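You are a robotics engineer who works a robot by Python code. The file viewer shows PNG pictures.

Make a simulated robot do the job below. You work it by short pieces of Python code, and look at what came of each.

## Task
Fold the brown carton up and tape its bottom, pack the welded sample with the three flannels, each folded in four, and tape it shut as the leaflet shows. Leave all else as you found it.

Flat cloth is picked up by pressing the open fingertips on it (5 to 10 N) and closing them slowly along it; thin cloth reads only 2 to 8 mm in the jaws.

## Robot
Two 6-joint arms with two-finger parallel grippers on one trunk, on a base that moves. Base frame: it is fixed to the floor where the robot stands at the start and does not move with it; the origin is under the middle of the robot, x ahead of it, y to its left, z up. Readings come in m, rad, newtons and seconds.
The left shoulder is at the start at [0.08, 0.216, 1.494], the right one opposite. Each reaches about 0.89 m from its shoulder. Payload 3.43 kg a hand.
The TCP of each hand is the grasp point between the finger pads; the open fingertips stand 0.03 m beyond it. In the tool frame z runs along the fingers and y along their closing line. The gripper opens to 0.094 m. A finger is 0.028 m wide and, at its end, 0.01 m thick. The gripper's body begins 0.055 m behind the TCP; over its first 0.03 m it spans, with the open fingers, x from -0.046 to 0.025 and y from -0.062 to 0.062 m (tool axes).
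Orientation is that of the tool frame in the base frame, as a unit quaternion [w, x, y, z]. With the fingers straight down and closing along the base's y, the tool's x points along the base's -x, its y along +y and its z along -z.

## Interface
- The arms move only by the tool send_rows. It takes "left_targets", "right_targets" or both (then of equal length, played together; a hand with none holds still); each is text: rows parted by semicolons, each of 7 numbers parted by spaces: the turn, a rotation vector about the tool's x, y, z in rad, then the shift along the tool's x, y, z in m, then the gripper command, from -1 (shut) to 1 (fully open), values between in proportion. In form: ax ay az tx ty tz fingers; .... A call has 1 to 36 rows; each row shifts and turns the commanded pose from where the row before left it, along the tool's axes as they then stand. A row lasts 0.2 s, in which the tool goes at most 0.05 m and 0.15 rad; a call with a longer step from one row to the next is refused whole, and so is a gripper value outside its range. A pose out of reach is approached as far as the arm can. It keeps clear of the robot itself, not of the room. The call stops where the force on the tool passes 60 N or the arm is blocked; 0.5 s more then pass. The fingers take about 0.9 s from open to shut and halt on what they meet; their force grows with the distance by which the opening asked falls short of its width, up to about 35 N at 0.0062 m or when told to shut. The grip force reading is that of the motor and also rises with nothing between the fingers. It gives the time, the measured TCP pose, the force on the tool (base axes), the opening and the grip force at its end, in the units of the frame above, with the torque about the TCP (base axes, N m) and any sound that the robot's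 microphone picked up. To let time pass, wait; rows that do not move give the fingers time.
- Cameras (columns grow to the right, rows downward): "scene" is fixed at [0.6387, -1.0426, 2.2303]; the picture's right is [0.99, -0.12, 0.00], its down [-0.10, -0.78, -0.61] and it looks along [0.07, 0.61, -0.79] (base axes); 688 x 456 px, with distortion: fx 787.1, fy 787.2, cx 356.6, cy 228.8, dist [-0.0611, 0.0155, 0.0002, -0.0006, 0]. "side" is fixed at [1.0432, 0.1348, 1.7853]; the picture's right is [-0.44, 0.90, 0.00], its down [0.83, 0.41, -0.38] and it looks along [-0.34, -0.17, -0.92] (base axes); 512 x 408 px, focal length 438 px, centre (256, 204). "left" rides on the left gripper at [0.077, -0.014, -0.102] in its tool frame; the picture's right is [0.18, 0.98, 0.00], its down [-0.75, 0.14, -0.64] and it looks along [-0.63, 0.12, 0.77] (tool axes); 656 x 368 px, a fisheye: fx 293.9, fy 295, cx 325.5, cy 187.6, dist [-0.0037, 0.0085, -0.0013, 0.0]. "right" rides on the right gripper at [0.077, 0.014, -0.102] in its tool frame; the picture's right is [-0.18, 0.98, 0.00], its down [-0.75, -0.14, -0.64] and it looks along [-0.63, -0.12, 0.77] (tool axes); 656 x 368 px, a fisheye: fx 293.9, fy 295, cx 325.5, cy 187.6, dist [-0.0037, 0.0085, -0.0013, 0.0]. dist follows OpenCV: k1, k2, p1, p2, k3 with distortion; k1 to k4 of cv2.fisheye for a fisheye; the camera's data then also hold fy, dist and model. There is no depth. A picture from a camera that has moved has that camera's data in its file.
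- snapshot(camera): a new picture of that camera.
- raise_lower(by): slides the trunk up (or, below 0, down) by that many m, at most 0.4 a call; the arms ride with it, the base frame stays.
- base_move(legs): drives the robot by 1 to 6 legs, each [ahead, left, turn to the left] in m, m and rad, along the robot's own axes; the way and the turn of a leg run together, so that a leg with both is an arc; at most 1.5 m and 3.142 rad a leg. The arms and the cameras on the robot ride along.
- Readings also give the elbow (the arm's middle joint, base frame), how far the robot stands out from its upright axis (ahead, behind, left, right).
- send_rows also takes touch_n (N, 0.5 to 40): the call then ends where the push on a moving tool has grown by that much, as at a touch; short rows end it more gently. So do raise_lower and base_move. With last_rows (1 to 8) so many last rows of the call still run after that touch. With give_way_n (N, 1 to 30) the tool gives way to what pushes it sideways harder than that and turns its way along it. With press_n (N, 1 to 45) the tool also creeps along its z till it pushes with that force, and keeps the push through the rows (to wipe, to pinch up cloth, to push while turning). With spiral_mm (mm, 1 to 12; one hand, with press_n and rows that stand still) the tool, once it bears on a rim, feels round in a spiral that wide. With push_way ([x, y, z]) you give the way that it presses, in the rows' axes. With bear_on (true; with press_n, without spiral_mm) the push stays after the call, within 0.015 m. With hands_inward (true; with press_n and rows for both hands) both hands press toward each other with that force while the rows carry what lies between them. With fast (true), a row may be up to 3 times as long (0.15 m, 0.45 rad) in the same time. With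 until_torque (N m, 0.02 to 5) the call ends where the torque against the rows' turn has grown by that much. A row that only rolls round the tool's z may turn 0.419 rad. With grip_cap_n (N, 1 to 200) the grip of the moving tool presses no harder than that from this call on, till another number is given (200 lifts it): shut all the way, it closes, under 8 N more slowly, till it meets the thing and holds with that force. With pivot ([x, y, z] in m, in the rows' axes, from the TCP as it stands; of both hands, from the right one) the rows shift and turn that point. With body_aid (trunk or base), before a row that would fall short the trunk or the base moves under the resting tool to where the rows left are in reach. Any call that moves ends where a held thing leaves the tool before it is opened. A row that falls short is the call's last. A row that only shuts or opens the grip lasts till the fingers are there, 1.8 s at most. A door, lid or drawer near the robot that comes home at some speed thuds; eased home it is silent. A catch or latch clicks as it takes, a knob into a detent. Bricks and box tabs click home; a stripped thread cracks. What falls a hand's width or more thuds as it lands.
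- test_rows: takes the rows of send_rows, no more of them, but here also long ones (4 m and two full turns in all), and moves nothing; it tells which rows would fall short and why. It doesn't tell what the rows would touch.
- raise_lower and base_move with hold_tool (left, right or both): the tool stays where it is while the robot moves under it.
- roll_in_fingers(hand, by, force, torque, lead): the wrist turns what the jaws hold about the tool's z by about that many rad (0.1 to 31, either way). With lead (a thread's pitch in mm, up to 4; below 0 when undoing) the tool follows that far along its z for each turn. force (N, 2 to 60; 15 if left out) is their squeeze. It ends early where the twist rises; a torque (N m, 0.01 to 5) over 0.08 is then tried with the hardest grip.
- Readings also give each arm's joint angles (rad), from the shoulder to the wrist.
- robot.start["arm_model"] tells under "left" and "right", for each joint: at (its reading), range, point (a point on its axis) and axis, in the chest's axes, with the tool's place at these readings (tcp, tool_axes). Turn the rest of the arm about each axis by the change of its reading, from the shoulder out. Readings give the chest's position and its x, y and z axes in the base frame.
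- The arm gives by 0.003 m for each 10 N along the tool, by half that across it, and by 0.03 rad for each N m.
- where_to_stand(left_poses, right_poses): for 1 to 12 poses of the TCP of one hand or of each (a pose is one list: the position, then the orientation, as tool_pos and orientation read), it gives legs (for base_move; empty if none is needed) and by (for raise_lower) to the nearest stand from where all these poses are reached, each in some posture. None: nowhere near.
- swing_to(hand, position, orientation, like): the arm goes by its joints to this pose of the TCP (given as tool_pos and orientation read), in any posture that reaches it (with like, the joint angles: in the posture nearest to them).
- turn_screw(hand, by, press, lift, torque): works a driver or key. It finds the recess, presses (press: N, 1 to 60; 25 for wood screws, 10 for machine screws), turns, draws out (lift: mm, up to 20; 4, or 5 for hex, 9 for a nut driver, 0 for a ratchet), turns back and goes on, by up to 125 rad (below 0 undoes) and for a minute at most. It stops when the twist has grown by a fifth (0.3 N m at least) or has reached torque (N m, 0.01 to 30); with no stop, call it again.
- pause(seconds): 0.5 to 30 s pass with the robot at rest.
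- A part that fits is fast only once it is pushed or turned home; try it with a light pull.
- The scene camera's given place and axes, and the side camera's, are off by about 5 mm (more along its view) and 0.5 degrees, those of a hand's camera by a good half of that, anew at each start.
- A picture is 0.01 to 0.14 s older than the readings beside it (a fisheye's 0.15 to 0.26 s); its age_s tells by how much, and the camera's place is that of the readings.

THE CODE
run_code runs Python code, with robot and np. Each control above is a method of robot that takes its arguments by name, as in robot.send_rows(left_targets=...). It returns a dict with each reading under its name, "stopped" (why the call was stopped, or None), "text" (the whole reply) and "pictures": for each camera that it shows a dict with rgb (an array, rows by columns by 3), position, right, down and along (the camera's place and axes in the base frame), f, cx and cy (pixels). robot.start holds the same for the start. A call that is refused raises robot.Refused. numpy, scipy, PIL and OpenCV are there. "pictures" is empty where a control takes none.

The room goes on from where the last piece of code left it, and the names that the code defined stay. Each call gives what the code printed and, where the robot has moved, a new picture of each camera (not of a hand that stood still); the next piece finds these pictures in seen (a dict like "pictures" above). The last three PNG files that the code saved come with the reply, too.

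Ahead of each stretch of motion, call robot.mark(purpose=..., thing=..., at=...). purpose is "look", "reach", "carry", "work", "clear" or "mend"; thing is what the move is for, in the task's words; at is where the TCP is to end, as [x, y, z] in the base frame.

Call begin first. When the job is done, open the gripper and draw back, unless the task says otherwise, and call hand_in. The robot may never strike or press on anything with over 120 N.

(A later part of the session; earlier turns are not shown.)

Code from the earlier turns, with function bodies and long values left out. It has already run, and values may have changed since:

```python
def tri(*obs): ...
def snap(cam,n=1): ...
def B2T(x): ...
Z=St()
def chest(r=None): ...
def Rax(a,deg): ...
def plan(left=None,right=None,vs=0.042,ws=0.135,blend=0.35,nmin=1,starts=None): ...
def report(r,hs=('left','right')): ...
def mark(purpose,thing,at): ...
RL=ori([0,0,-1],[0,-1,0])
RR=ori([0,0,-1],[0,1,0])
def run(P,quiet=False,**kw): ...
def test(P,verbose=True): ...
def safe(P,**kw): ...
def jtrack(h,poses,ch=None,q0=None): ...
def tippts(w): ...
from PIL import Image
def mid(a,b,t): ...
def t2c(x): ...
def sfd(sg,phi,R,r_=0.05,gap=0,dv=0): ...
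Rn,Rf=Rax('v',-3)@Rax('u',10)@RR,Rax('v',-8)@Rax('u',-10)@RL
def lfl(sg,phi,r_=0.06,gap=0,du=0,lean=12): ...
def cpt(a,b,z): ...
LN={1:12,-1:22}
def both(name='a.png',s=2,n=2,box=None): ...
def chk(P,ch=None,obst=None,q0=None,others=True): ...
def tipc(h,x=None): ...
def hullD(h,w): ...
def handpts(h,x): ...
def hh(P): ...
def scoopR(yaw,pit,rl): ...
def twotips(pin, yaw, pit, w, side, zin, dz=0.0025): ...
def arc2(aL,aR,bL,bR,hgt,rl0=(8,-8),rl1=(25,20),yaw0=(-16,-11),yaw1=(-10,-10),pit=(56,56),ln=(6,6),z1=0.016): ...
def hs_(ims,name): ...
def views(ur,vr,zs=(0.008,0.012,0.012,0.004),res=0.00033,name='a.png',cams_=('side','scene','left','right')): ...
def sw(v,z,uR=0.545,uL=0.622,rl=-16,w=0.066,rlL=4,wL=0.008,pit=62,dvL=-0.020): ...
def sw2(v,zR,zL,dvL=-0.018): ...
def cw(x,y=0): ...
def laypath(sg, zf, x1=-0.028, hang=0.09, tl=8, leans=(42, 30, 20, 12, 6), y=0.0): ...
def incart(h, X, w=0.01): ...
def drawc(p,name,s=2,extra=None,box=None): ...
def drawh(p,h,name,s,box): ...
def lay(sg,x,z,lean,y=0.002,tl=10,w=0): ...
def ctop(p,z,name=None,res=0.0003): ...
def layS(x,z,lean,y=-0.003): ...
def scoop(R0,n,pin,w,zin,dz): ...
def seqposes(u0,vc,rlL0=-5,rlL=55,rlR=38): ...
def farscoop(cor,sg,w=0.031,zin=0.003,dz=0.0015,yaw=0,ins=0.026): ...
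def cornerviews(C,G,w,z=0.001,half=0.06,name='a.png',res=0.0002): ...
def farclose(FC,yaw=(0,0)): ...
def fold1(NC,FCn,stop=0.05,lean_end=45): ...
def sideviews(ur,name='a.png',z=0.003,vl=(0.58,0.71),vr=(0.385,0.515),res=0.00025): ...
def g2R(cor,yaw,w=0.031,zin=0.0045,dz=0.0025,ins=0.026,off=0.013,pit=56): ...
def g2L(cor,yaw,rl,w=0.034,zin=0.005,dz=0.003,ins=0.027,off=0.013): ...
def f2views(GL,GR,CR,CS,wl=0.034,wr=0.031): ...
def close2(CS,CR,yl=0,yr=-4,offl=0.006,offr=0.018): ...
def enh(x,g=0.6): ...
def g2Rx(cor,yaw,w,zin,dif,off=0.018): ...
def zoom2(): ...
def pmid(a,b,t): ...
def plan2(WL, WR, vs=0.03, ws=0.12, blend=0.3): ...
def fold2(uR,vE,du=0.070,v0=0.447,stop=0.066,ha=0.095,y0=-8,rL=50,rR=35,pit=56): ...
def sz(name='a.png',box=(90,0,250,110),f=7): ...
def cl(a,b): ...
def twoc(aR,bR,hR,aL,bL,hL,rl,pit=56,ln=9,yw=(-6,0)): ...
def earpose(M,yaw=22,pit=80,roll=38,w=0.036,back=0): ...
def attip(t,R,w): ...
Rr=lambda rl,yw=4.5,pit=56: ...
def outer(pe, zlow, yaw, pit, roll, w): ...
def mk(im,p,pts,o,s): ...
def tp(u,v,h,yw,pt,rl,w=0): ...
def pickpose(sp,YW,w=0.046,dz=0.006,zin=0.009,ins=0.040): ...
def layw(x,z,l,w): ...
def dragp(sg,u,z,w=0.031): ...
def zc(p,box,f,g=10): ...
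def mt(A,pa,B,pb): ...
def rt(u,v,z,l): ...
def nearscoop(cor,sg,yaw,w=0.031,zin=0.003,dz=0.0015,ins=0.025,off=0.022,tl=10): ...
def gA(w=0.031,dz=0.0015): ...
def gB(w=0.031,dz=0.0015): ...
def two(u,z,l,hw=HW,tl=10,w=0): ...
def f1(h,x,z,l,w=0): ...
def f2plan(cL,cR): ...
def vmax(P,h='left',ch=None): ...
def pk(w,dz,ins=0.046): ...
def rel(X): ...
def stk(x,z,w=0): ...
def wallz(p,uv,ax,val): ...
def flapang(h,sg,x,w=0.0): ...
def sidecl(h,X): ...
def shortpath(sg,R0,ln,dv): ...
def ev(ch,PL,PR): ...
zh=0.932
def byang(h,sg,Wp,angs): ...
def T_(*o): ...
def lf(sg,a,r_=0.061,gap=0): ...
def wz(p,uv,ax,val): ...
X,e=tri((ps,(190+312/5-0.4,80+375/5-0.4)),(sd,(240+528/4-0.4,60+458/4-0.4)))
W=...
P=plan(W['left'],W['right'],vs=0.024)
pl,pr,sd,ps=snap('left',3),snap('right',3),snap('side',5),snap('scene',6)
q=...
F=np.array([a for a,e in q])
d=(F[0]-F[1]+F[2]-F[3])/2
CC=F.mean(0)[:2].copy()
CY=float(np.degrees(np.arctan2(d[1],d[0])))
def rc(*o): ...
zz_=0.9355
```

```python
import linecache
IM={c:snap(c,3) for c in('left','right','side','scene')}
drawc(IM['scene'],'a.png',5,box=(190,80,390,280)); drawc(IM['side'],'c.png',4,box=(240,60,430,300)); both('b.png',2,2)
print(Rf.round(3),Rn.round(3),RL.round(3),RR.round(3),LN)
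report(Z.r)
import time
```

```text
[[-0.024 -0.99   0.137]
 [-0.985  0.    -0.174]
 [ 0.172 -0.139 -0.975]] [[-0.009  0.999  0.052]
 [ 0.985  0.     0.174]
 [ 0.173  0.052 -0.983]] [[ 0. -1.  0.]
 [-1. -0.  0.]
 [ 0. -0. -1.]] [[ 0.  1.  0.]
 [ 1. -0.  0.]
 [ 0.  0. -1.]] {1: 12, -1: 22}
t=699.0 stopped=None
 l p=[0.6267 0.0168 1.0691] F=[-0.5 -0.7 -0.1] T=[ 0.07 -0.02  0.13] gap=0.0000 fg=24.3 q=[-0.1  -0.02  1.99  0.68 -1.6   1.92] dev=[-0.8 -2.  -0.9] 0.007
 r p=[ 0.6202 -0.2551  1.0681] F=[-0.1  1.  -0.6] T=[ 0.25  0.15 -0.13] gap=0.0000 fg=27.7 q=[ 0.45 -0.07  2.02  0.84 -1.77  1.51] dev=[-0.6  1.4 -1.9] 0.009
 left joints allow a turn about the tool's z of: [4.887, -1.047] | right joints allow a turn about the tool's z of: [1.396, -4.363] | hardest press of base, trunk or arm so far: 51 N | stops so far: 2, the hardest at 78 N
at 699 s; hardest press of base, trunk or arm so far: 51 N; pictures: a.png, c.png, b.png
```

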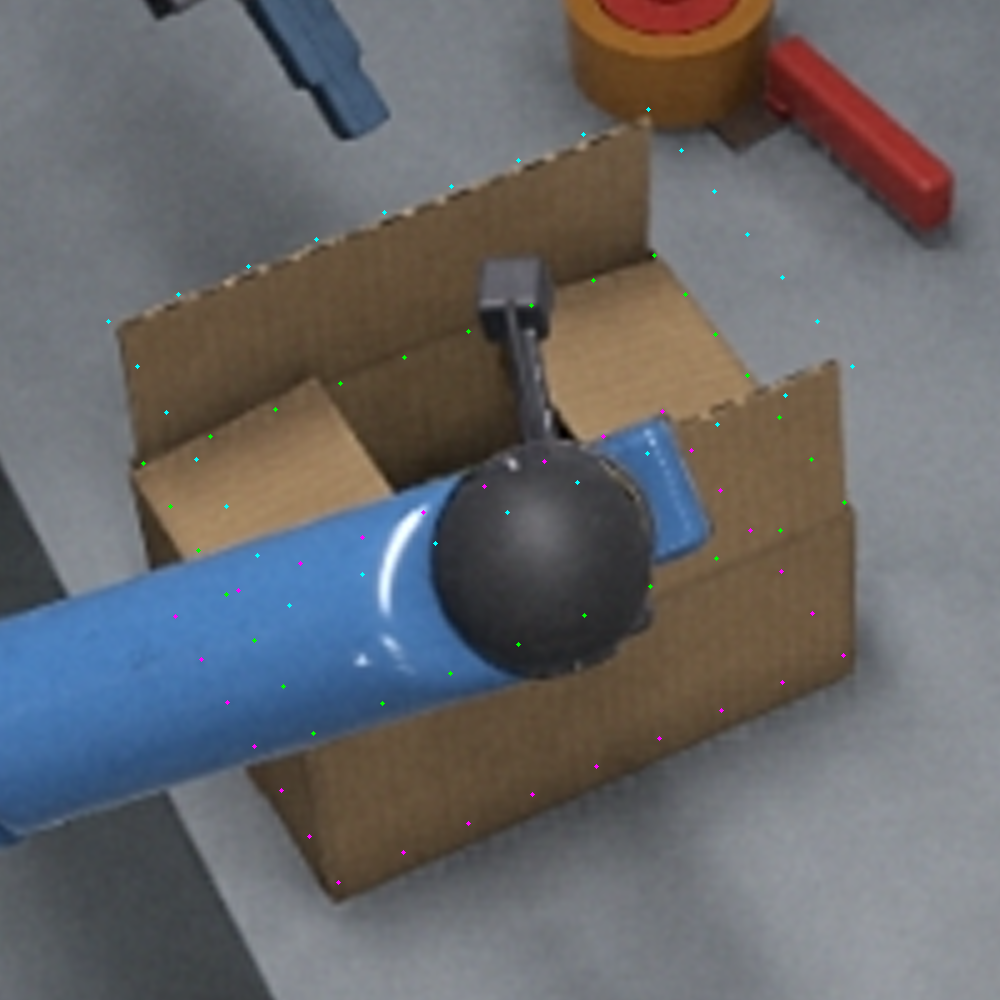

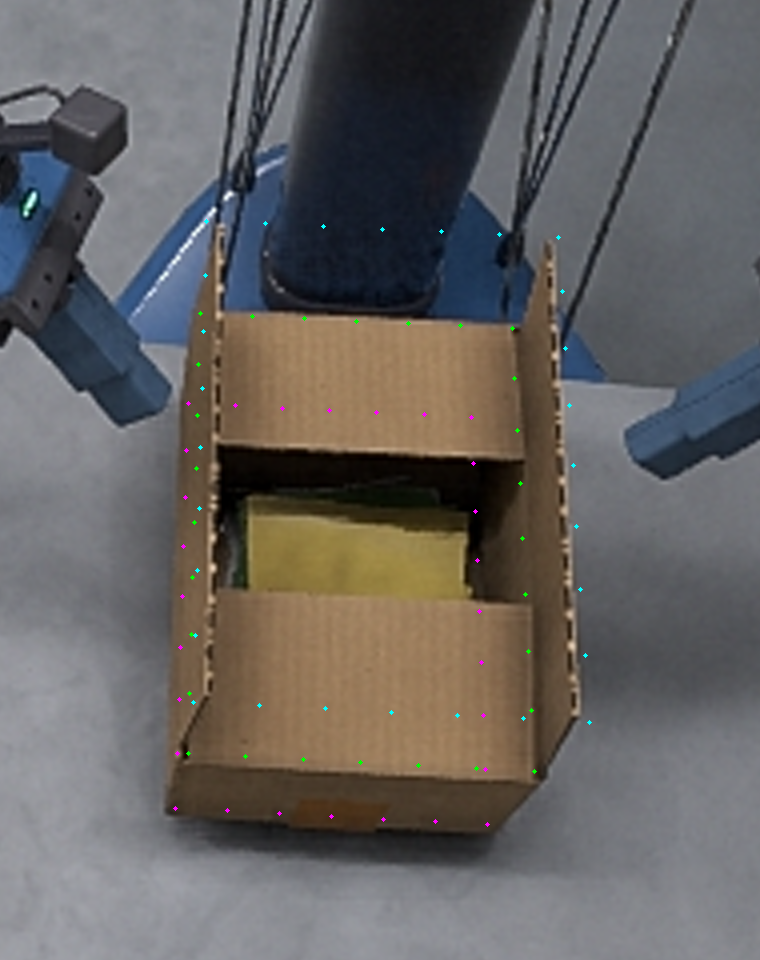

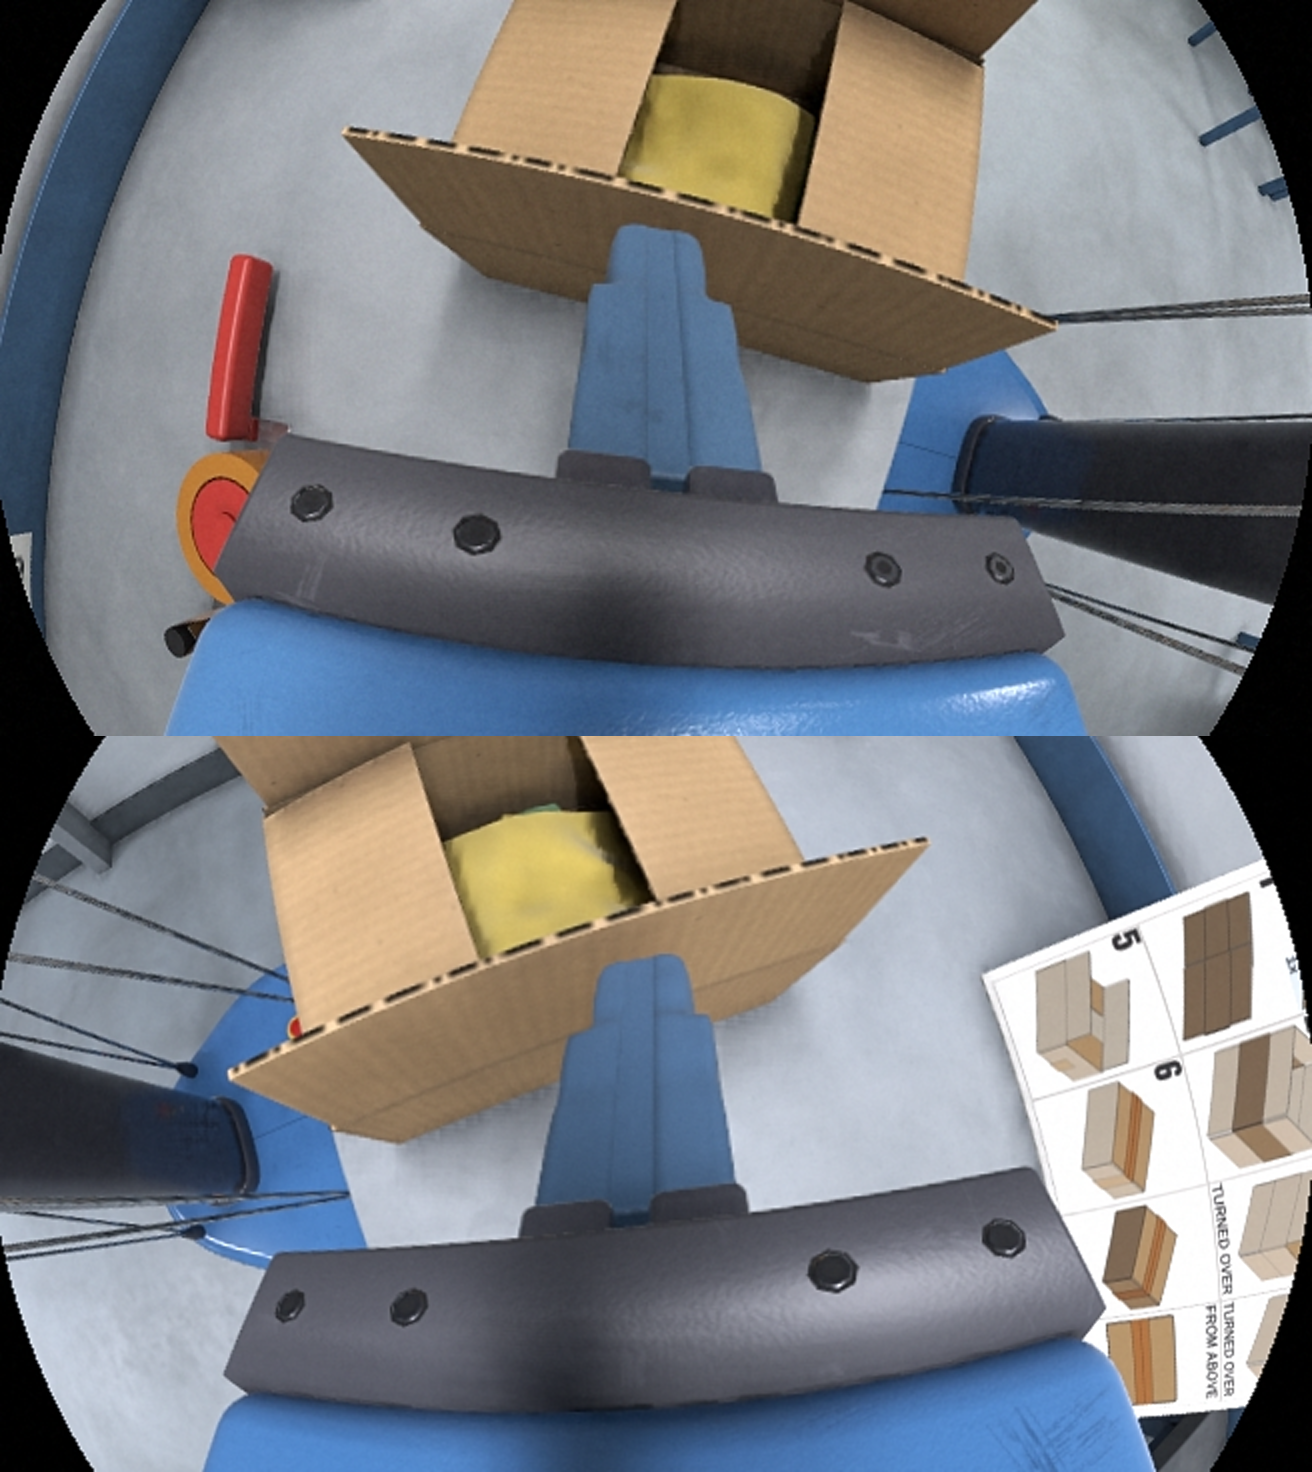

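```python
longs=np.array([np.r_[cpt(a,b*np.interp(z,[0.935,1.023],[0.0895,0.0837]),z),0.002] for a in np.linspace(-0.13,0.13,27) for b in(-1,1) for z in(1.022,1.0,0.975,0.95)])
def sf(sg,phi,k,r_,gap=0,out=0):
    R0,ln,dv=(Rf,0,-0.002) if sg>0 else (Rn,26,0.005)
    return sfd(sg,phi,Rax('v',-ln*k-sg*out)@R0,r_,gap,dv)
W={};W2={}
for h,sg in(('left',1),('right',-1)):
    e=lfl(sg,0,0.062,0.014,lean=LN[sg]); up=sf(sg,80,0.8,0.05,0.012)
    W[h]=[(cpt(sg*0.025,sg*0.095,1.078),mid(up[1],e[1],0.75),-1),(cpt(sg*0.075,sg*0.02,1.072),mid(up[1],e[1],0.2),-1),up]
    o=(0,0,2) if sg>0 else (3,7,11)
    W2[h]=[sf(sg,100,0.45,0.047),sf(sg,120,0.2,0.05),sf(sg,140,0,0.054),sf(sg,152,0,0.056,0,o[0]),sf(sg,164,0,0.057,0,o[1]),sf(sg,175 if sg>0 else 176.5,0,0.058,0,o[2])]
PA=plan(W['left'],W['right'],vs=0.028); chk(PA,chest(),longs); print(hh(PA))
PB=plan(W2['left'],W2['right'],vs=0.012,starts={h:PA[h][-1] for h in PA}); chk(PB,chest(),longs,q0={h:jtrack(h,PA[h],chest(),None)[-1] for h in PA}); print(hh(PB))
for h,sg in(('left',1),('right',-1)):
    print(h,[flapang(h,sg,x) for x in PB[h]],sidecl(h,PB[h]))
    x=t2c(PB[h][-1]); print(x[0].round(4),x[1][:,2].round(3))
    # real finger outline against the end wall at the deepest pose
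    for zz,hw in((0.03,0.006),(0.025,0.010),(0.007,0.011),(0.005,0.015),(-0.03,0.015),(-0.055,0.018)):
        X=np.array([x[0]+x[1]@[a,b*hw,zz] for a in(-.014,.014) for b in(-1,1)]); i=np.argmax(sg*X[:,0]); print('   ',zz,(0.13-sg*X[i,0]).round(4),X[i,2].round(4))
    A=(handpts(h,PB[h][-1])-[*CC[:2],0])@Rax('z',CY); B=A[(sg*A[:,0]>0.125)]; print('lowest over the wall',B[:,2].min().round(4))
test({h:PA[h]+PB[h] for h in PA})
```

```text
left mar [1.32 1.16 0.58 2.22 0.31 0.88]  min|q6| 1.50 maxdq 0.13 Dmax 0.594 end [-0.54  0.45  1.26  0.07 -1.5   2.12] | carton 0.009@9 mast 0.083 lowest 0.1361
right mar [1.46 0.8  0.24 2.07 0.24 1.09]  min|q6| 1.35 maxdq 0.15 Dmax 0.417 end [-0.4  -0.35  2.15  0.01 -1.35  1.92] | carton 0.007@8 mast 0.059 lowest 0.1361
arms 0.042@7 of 10 (end 0.045)
[0.199 0.166 0.123 0.092 0.074 0.055 0.053 0.059 0.065 0.067]
left mar [1.31 1.58 0.78 2.78 0.52 0.88]  min|q6| 1.12 maxdq 0.09 Dmax 0.654 end [-0.53  0.55  0.81  0.07 -1.12  2.08] | carton -0.003@5 mast 0.082 lowest 0.0476
right mar [1.48 0.81 0.43 2.66 0.32 1.09]  min|q6| 1.36 maxdq 0.06 Dmax 0.501 end [-0.29 -0.12  1.72  0.21 -1.69  1.87] | carton -0.003@8 mast 0.072 lowest 0.0479
arms 0.020@5 of 11 (end 0.053)
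[0.064 0.057 0.049 0.041 0.034 0.033 0.033 0.038 0.047 0.054 0.057]
left [69.0, 78.0, 91.0, 103.0, 116.0, 128.0, 140.0, 150.0, 161.0, 173.0, 179.0] [0.004 0.012]
[0.1069 0.0032 0.8994] [ 0.171 -0.174 -0.97 ]
    0.03 0.0116 0.869
    0.025 0.0085 0.8745
    0.007 0.0106 0.8922
    0.005 0.007 0.8948
    -0.03 0.013 0.9287
    -0.055 0.0143 0.9535
lowest over the wall 0.8953
right [69.0, 78.0, 91.0, 104.0, 117.0, 128.0, 139.0, 150.0, 164.0, 177.0, 182.0] [0.009 0.007]
[-0.1093 -0.0002  0.8997] [-0.137  0.174 -0.975]
    0.03 0.0103 0.8689
    0.025 0.007 0.8743
    0.007 0.0085 0.892
    0.005 0.0048 0.8945
    -0.03 0.0096 0.9287
    -0.055 0.0101 0.9535
lowest over the wall 0.8949
TEST: every row is in reach
at 699 s; hardest press of base, trunk or arm so far: 51 N; pictures: scene, side
```

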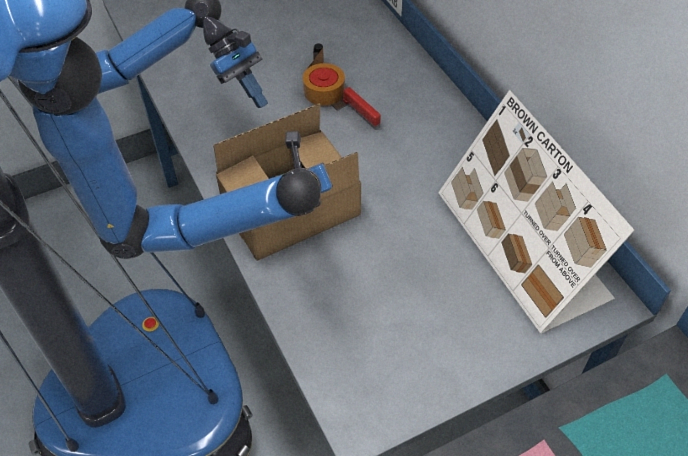

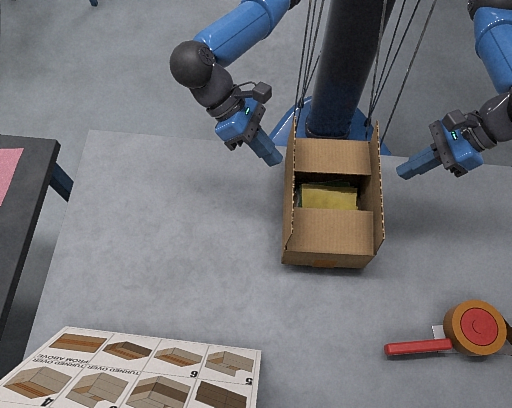

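```python
def sf(sg,phi,k,r_,gap=0,out=0):
    R0,ln,dv=(Rf,0,0.001) if sg>0 else (Rn,26,0.001)
    return sfd(sg,phi,Rax('v',-ln*k-sg*out)@R0,r_,gap,dv)
W={};W2={}
for h,sg in(('left',1),('right',-1)):
    e=lfl(sg,0,0.062,0.014,lean=LN[sg]); up=sf(sg,80,0.8,0.05,0.008)
    W[h]=[(cpt(sg*0.025,sg*0.095,1.079),mid(up[1],e[1],0.75),-1),(cpt(sg*0.075,sg*0.018,1.073),mid(up[1],e[1],0.15),-1),up]
    o=(0,0,2) if sg>0 else (3,7,11)
    W2[h]=[sf(sg,100,0.45,0.047),sf(sg,120,0.2,0.05),sf(sg,140,0,0.054),sf(sg,152,0,0.056,0,o[0]),sf(sg,164,0,0.057,0,o[1]),sf(sg,175 if sg>0 else 176,0,0.058,0,o[2])]
PA=plan(W['left'],W['right'],vs=0.028); chk(PA,chest(),longs)
PB=plan(W2['left'],W2['right'],vs=0.012,starts={h:PA[h][-1] for h in PA}); print(hh(PB).min(),sidecl('left',PB['left']),sidecl('right',PB['right']))
mark('mend','short flaps of the carton',PB['right'][-1][0])
r=safe(PA)
if not r['bad']: r=safe(PB,touch_n=14)
IM={c:snap(c,3) for c in('left','right','side')}
drawc(IM['side'],'c.png',4,box=(240,60,430,300)); both('b.png',2,2)
```

```text
left mar [1.33 1.16 0.58 2.22 0.29 0.87]  min|q6| 1.49 maxdq 0.13 Dmax 0.594 end [-0.54  0.44  1.26  0.08 -1.49  2.12] | carton 0.004@9 mast 0.083 lowest 0.1322
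right mar [1.46 0.8  0.24 2.07 0.24 1.1 ]  min|q6| 1.33 maxdq 0.15 Dmax 0.417 end [-0.38 -0.36  2.14  0.02 -1.33  1.9 ] | carton 0.003@8 mast 0.059 lowest 0.1322
arms 0.042@6 of 10 (end 0.050)
0.033 [0.001 0.015] [0.013 0.003]
t=701.6 stopped=None
 l p=[ 0.7148 -0.1104  0.9831] F=[-1.   0.2  0.9] T=[ 0.04 -0.23  0.21] gap=0.0000 fg=24.6 q=[-0.54  0.44  1.26  0.08 -1.49  2.12] dev=[-1.8 -1.8 -0.9] 0.008
 r p=[ 0.5408 -0.1255  0.9817] F=[0.3 0.6 1. ] T=[-0.01  0.12  0.1 ] gap=0.0000 fg=27.1 q=[-0.38 -0.36  2.14  0.03 -1.33  1.9 ] dev=[-2.1  1.5 -1.5] 0.005
 left joints allow a turn about the tool's z of: [5.061, -0.873] | right joints allow a turn about the tool's z of: [1.047, -4.887] | hardest press of base, trunk or arm so far: 51 N | stops so far: 2, the hardest at 78 N
t=706.2 stopped=None
 l p=[ 0.7363 -0.1105  0.8988] F=[-2.4 -1.1  3.9] T=[ 0.08 -0.11  0.03] gap=0.0000 fg=24.6 q=[-0.53  0.55  0.82  0.07 -1.13  2.08] dev=[-2.9 -2.9 -0.6] 0.009
 r p=[ 0.5237 -0.1259  0.8994] F=[3.9 0.4 4.1] T=[-0.19  0.17  0.2 ] gap=0.0000 fg=27.3 q=[-0.28 -0.12  1.72  0.21 -1.69  1.86] dev=[-0.4  2.  -0.4] 0.007
 left joints allow a turn about the tool's z of: [5.061, -0.873] | right joints allow a turn about the tool's z of: [1.047, -4.712] | hardest press of base, trunk or arm so far: 51 N | stops so far: 2, the hardest at 78 N
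at 706 s; hardest press of base, trunk or arm so far: 51 N; pictures: scene, right, left, side, c.png, b.png
```

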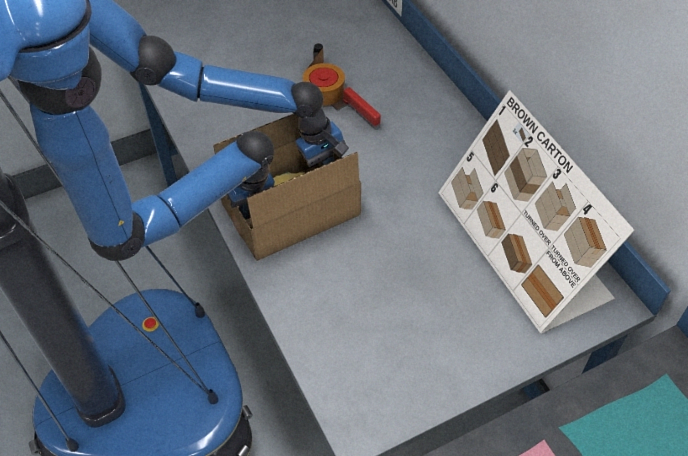

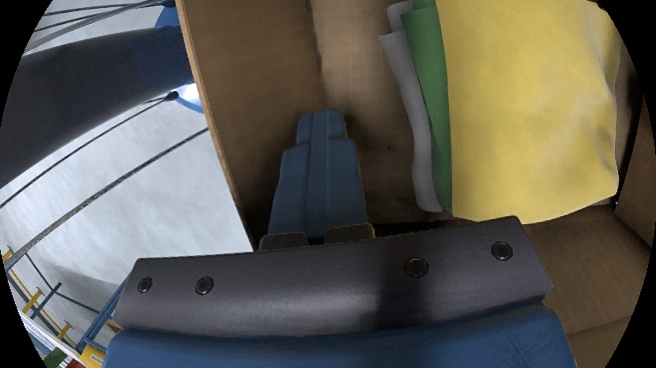

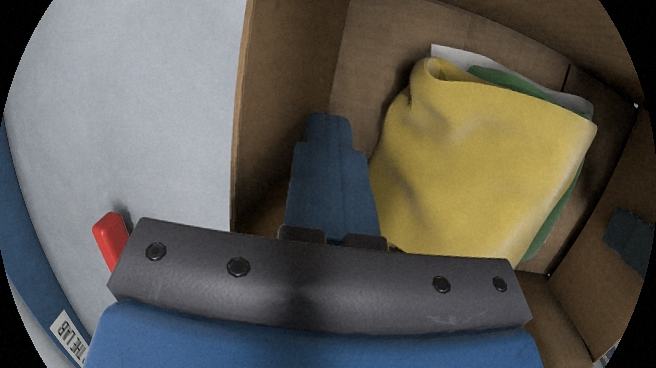

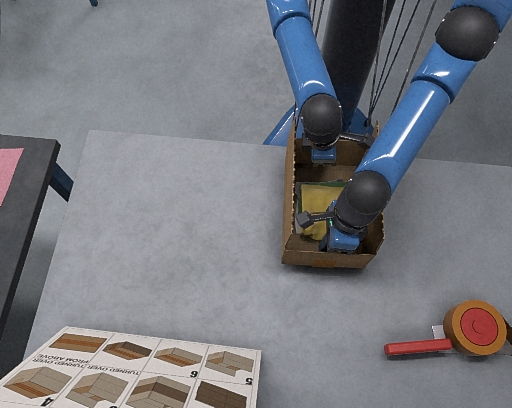

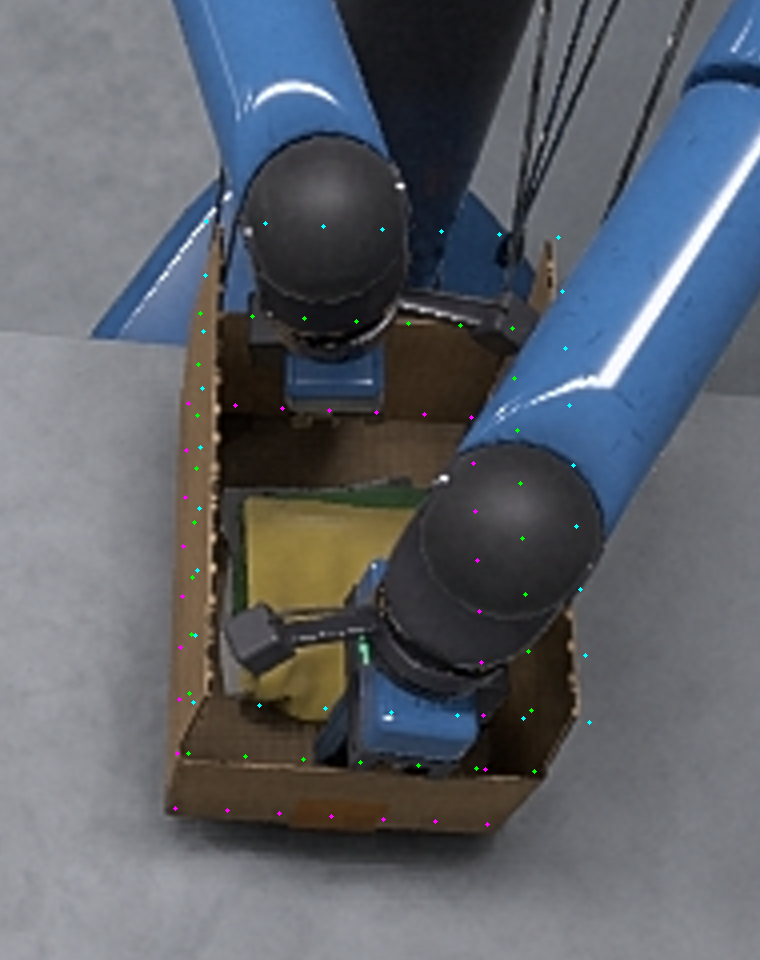

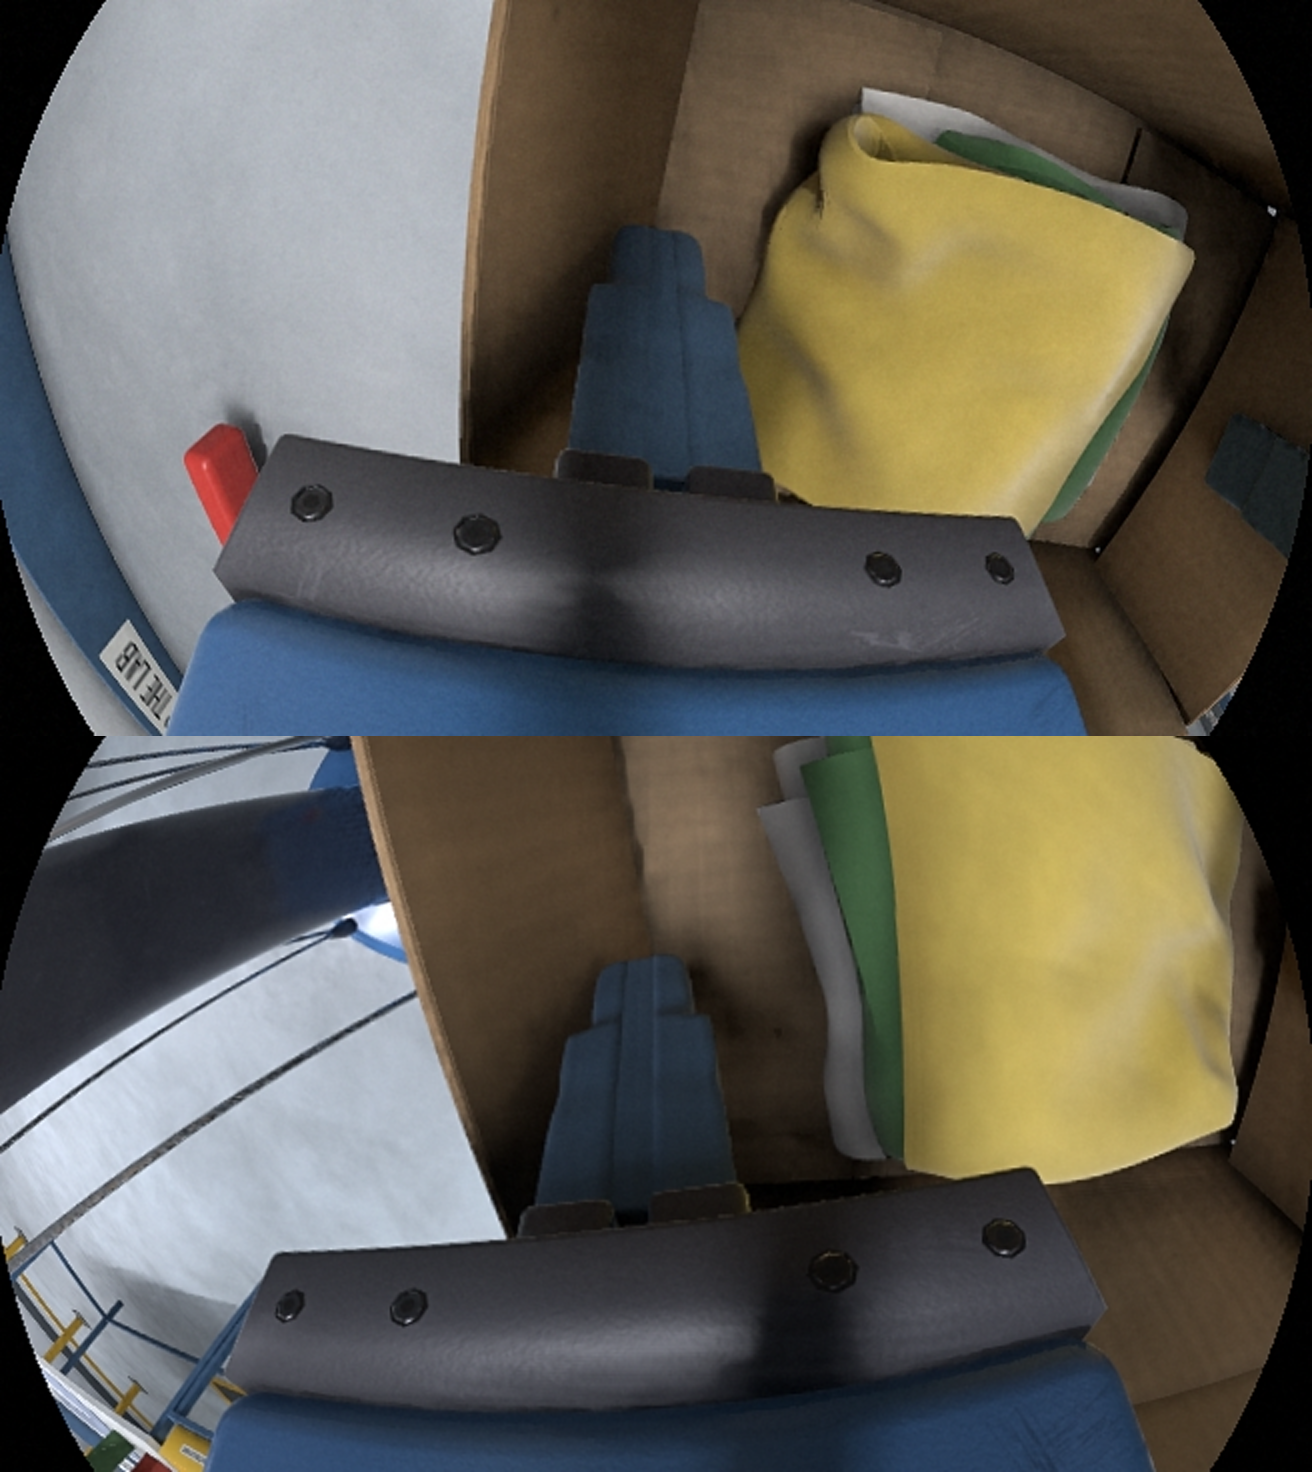

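```python
deepIM=dict(IM)
W={}
for h,sg in(('left',1),('right',-1)):
    e=lf(sg,0,0.064,0.014); up=sf(sg,85,0.8,0.05,0.015); o=(0,0,2) if sg>0 else (3,7,11)
    W[h]=[sf(sg,164,0,0.057,0,o[1]),sf(sg,152,0,0.056,0.001,o[0]),sf(sg,140,0,0.054,0.002),sf(sg,115,0.2,0.052,0.004),up,(cpt(sg*0.075,sg*0.02,1.075),mid(up[1],e[1],0.2),-1),(cpt(sg*0.02,sg*0.105,1.08),mid(up[1],e[1],0.8),-1),(np.r_[e[0][:2],1.066],e[1],-1)]
P=plan(W['left'],W['right'],vs=0.022); chk(P,chest(),longs); print(hh(P).min(),[flapang('left',1,x) for x in P['left']][:9])
mark('reach','long flaps of the carton',P['right'][-1][0])
r=safe(P)
pl,pr,sd,ps=snap('left',3),snap('right',3),snap('side',5),snap('scene',6)
Image.fromarray(zc(ps,(200,90,380,230),6)).save('a.png')
Image.fromarray(zc(sd,(275,105,400,275),6)).save('b.png')
Image.fromarray(np.vstack([zc(pl,(140,0,560,200),3,20),zc(pr,(90,0,510,200),3,20)])).save('c.png')
```

```text
left mar [1.31 1.13 0.58 2.19 0.3  0.88]  min|q6| 1.17 maxdq 0.13 Dmax 0.650 end [-0.1  -0.02  1.99  0.68 -1.59  1.91] | carton -0.006@3 mast 0.081 lowest 0.0506
right mar [1.42 0.81 0.23 2.03 0.24 1.12]  min|q6| 1.39 maxdq 0.12 Dmax 0.496 end [ 0.45 -0.07  2.01  0.83 -1.77  1.5 ] | carton -0.004@3 mast 0.059 lowest 0.0511
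arms 0.014@3 of 17 (end 0.208)
0.026 [167.0, 150.0, 129.0, 106.0, 85.0, 63.0, 49.0, 39.0, None]
t=709.9 stopped=None
 l p=[0.6265 0.0171 1.0649] F=[-0.6  0.5  0.4] T=[0.08 0.02 0.08] gap=0.0000 fg=24.5 q=[-0.1  -0.02  1.98  0.68 -1.59  1.91] dev=[-0.6 -1.7 -1.1] 0.009
 r p=[ 0.6204 -0.2554  1.0643] F=[0.2 1.2 0.4] T=[0.05 0.1  0.05] gap=0.0000 fg=27.1 q=[ 0.45 -0.07  2.    0.84 -1.77  1.5 ] dev=[-0.3  1.2 -1.7] 0.011
 left joints allow a turn about the tool's z of: [4.887, -1.047] | right joints allow a turn about the tool's z of: [1.396, -4.363] | hardest press of base, trunk or arm so far: 51 N | stops so far: 2, the hardest at 78 N
at 710 s; hardest press of base, trunk or arm so far: 51 N; pictures: scene, right, left, side, a.png, b.png, c.png
```

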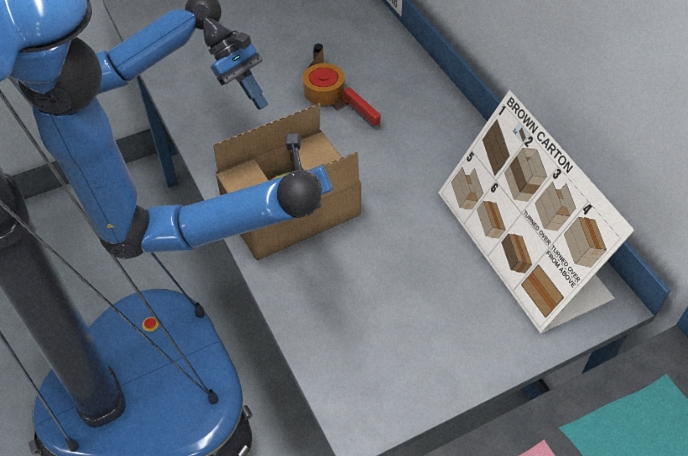

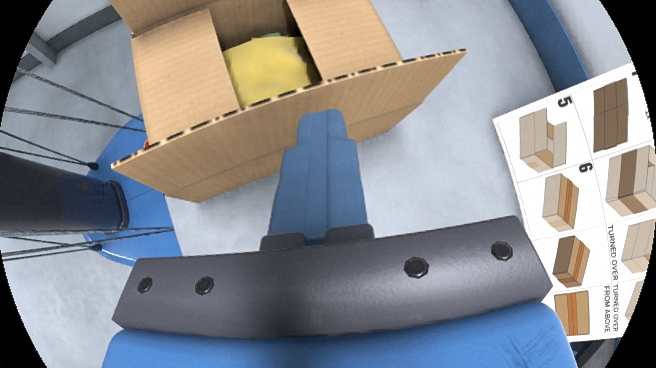

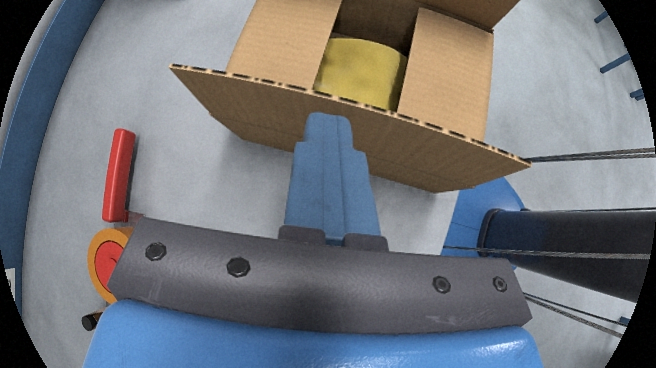

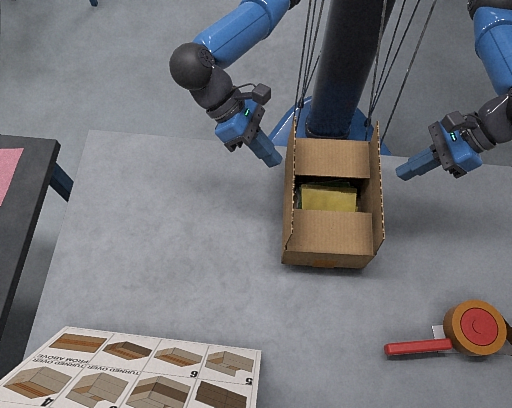

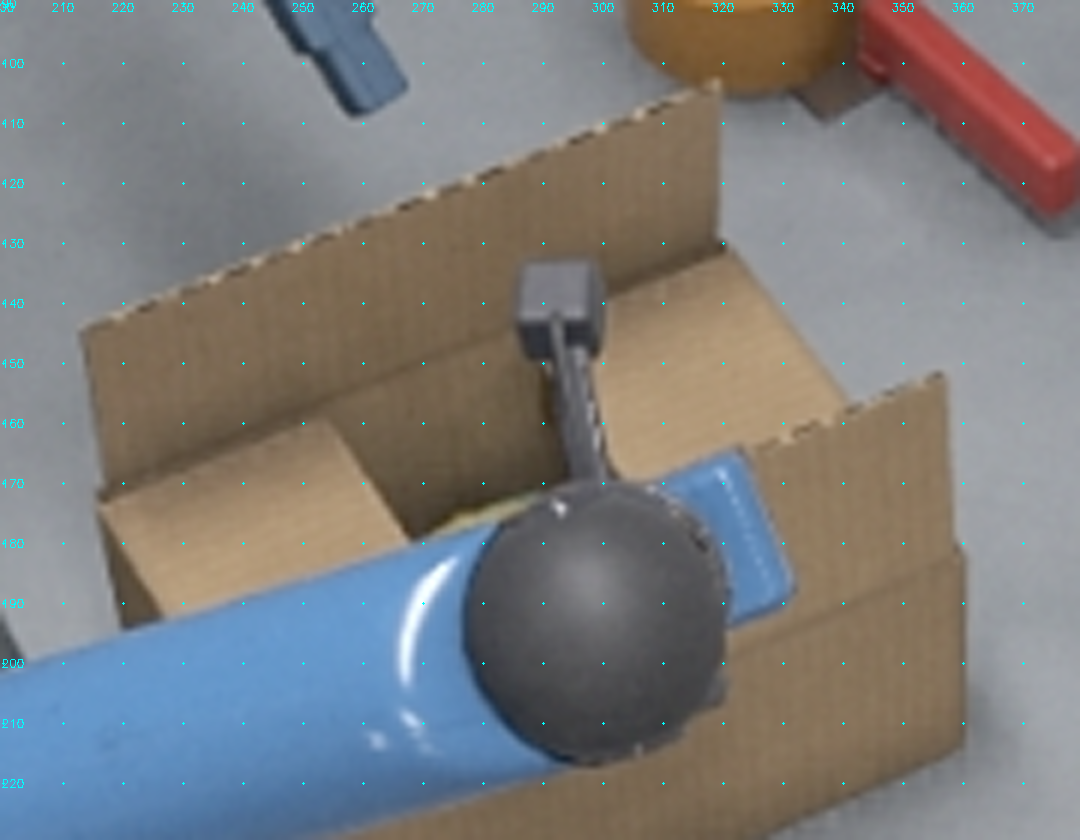

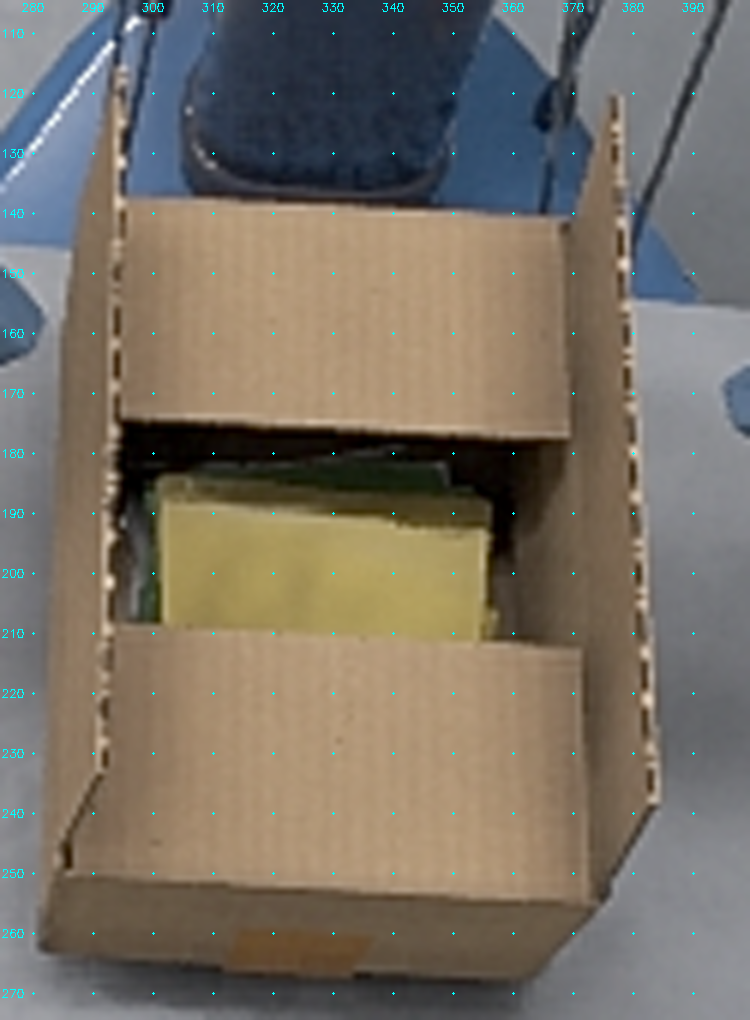

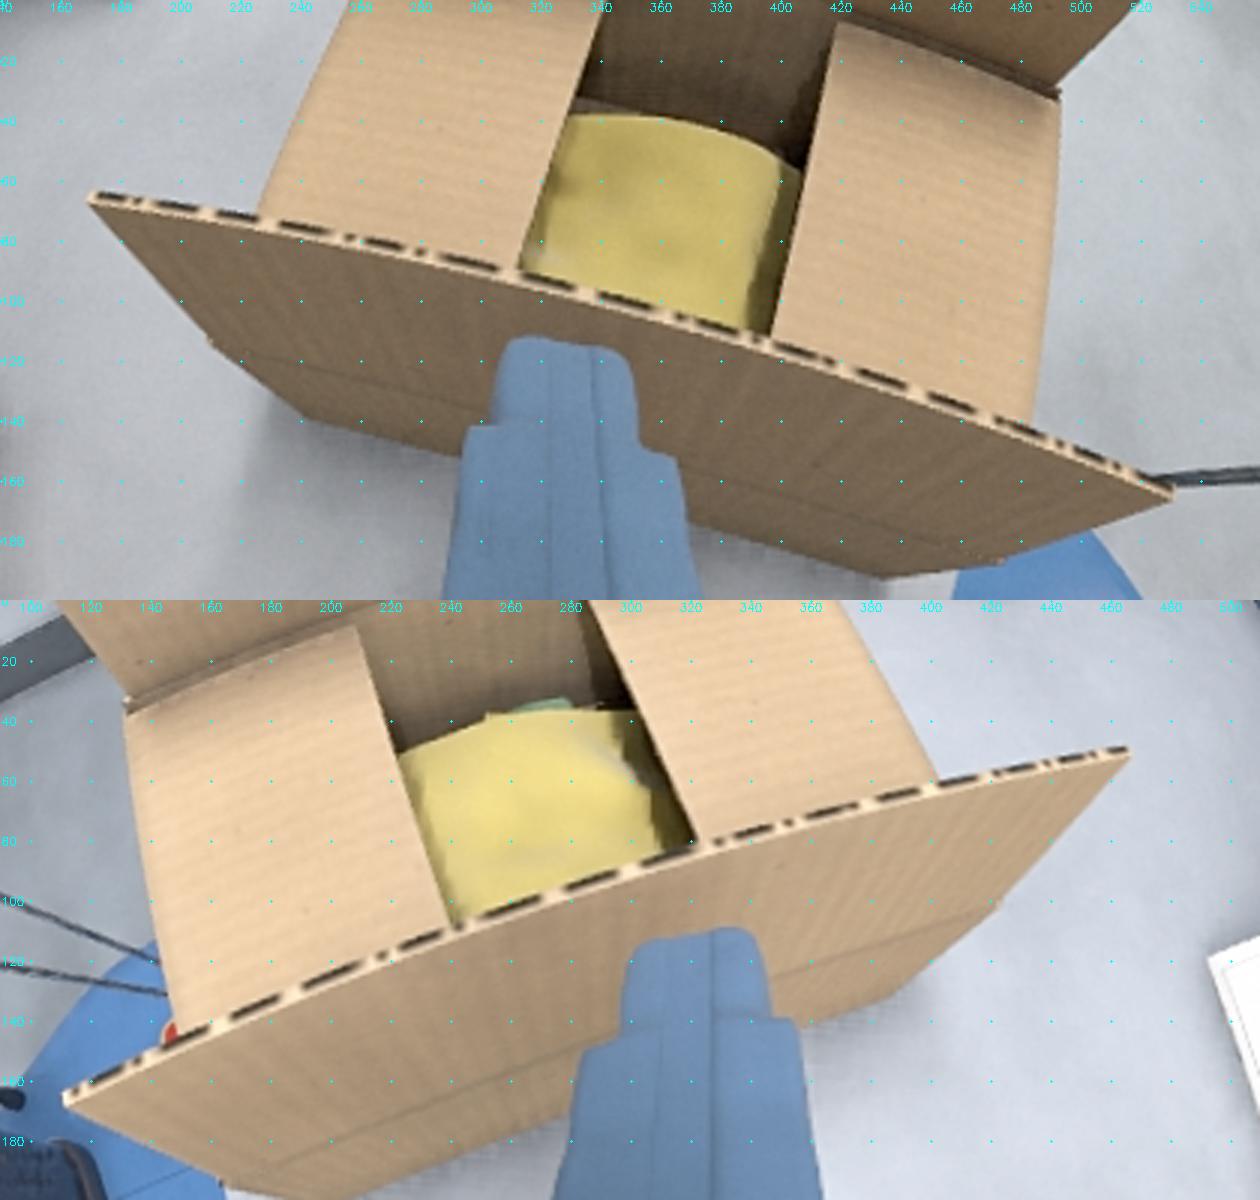

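```python
P=plan(*[[lf(sg,2,0.064,0.010),lf(sg,5,0.062,0.003)] for sg in(1,-1)],vs=0.03)
P2=plan(*[[lf(sg,a) for a in(15,30,45,60,75,88)] for sg in(1,-1)],vs=0.012,starts={h:P[h][-1] for h in P})
print(test({h:P[h]+P2[h] for h in P}),hh(P2).min())
mark('reach','long flaps of the carton',P['right'][-1][0])
r=safe(P,quiet=True)
if not r['bad']:
    mark('work','long flaps of the carton',P2['right'][-1][0])
    r=run(P2,touch_n=12)
IM={c:snap(c,3) for c in('left','right','side','scene')}
drawc(IM['scene'],'a.png',5,box=(190,80,390,280)); drawc(IM['side'],'c.png',4,box=(240,60,430,300)); both('b.png',2,2)
```

```text
TEST: every row is in reach
True 0.015
t=716.5 stopped=None
 l p=[ 0.6308 -0.0855  0.9751] F=[-0.7  4.8  4.4] T=[0.05 0.   0.19] gap=0.0000 fg=24.3 q=[-0.43  0.04  1.68  0.47 -1.25  2.04] dev=[-1.  -1.9  1.9] 0.005
 r p=[ 0.6151 -0.1539  0.9735] F=[-2.2 -4.7  6.6] T=[-0.21 -0.11 -0.13] gap=0.0000 fg=27.4 q=[ 0.08 -0.19  1.87  0.65 -1.33  1.56] dev=[-0.9  0.4  0.7] 0.009
 left joints allow a turn about the tool's z of: [4.887, -0.873] | right joints allow a turn about the tool's z of: [1.396, -4.538] | hardest press of base, trunk or arm so far: 51 N | stops so far: 2, the hardest at 78 N
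at 716 s; hardest press of base, trunk or arm so far: 51 N; pictures: scene, right, left, side, a.png, c.png, b.png
```

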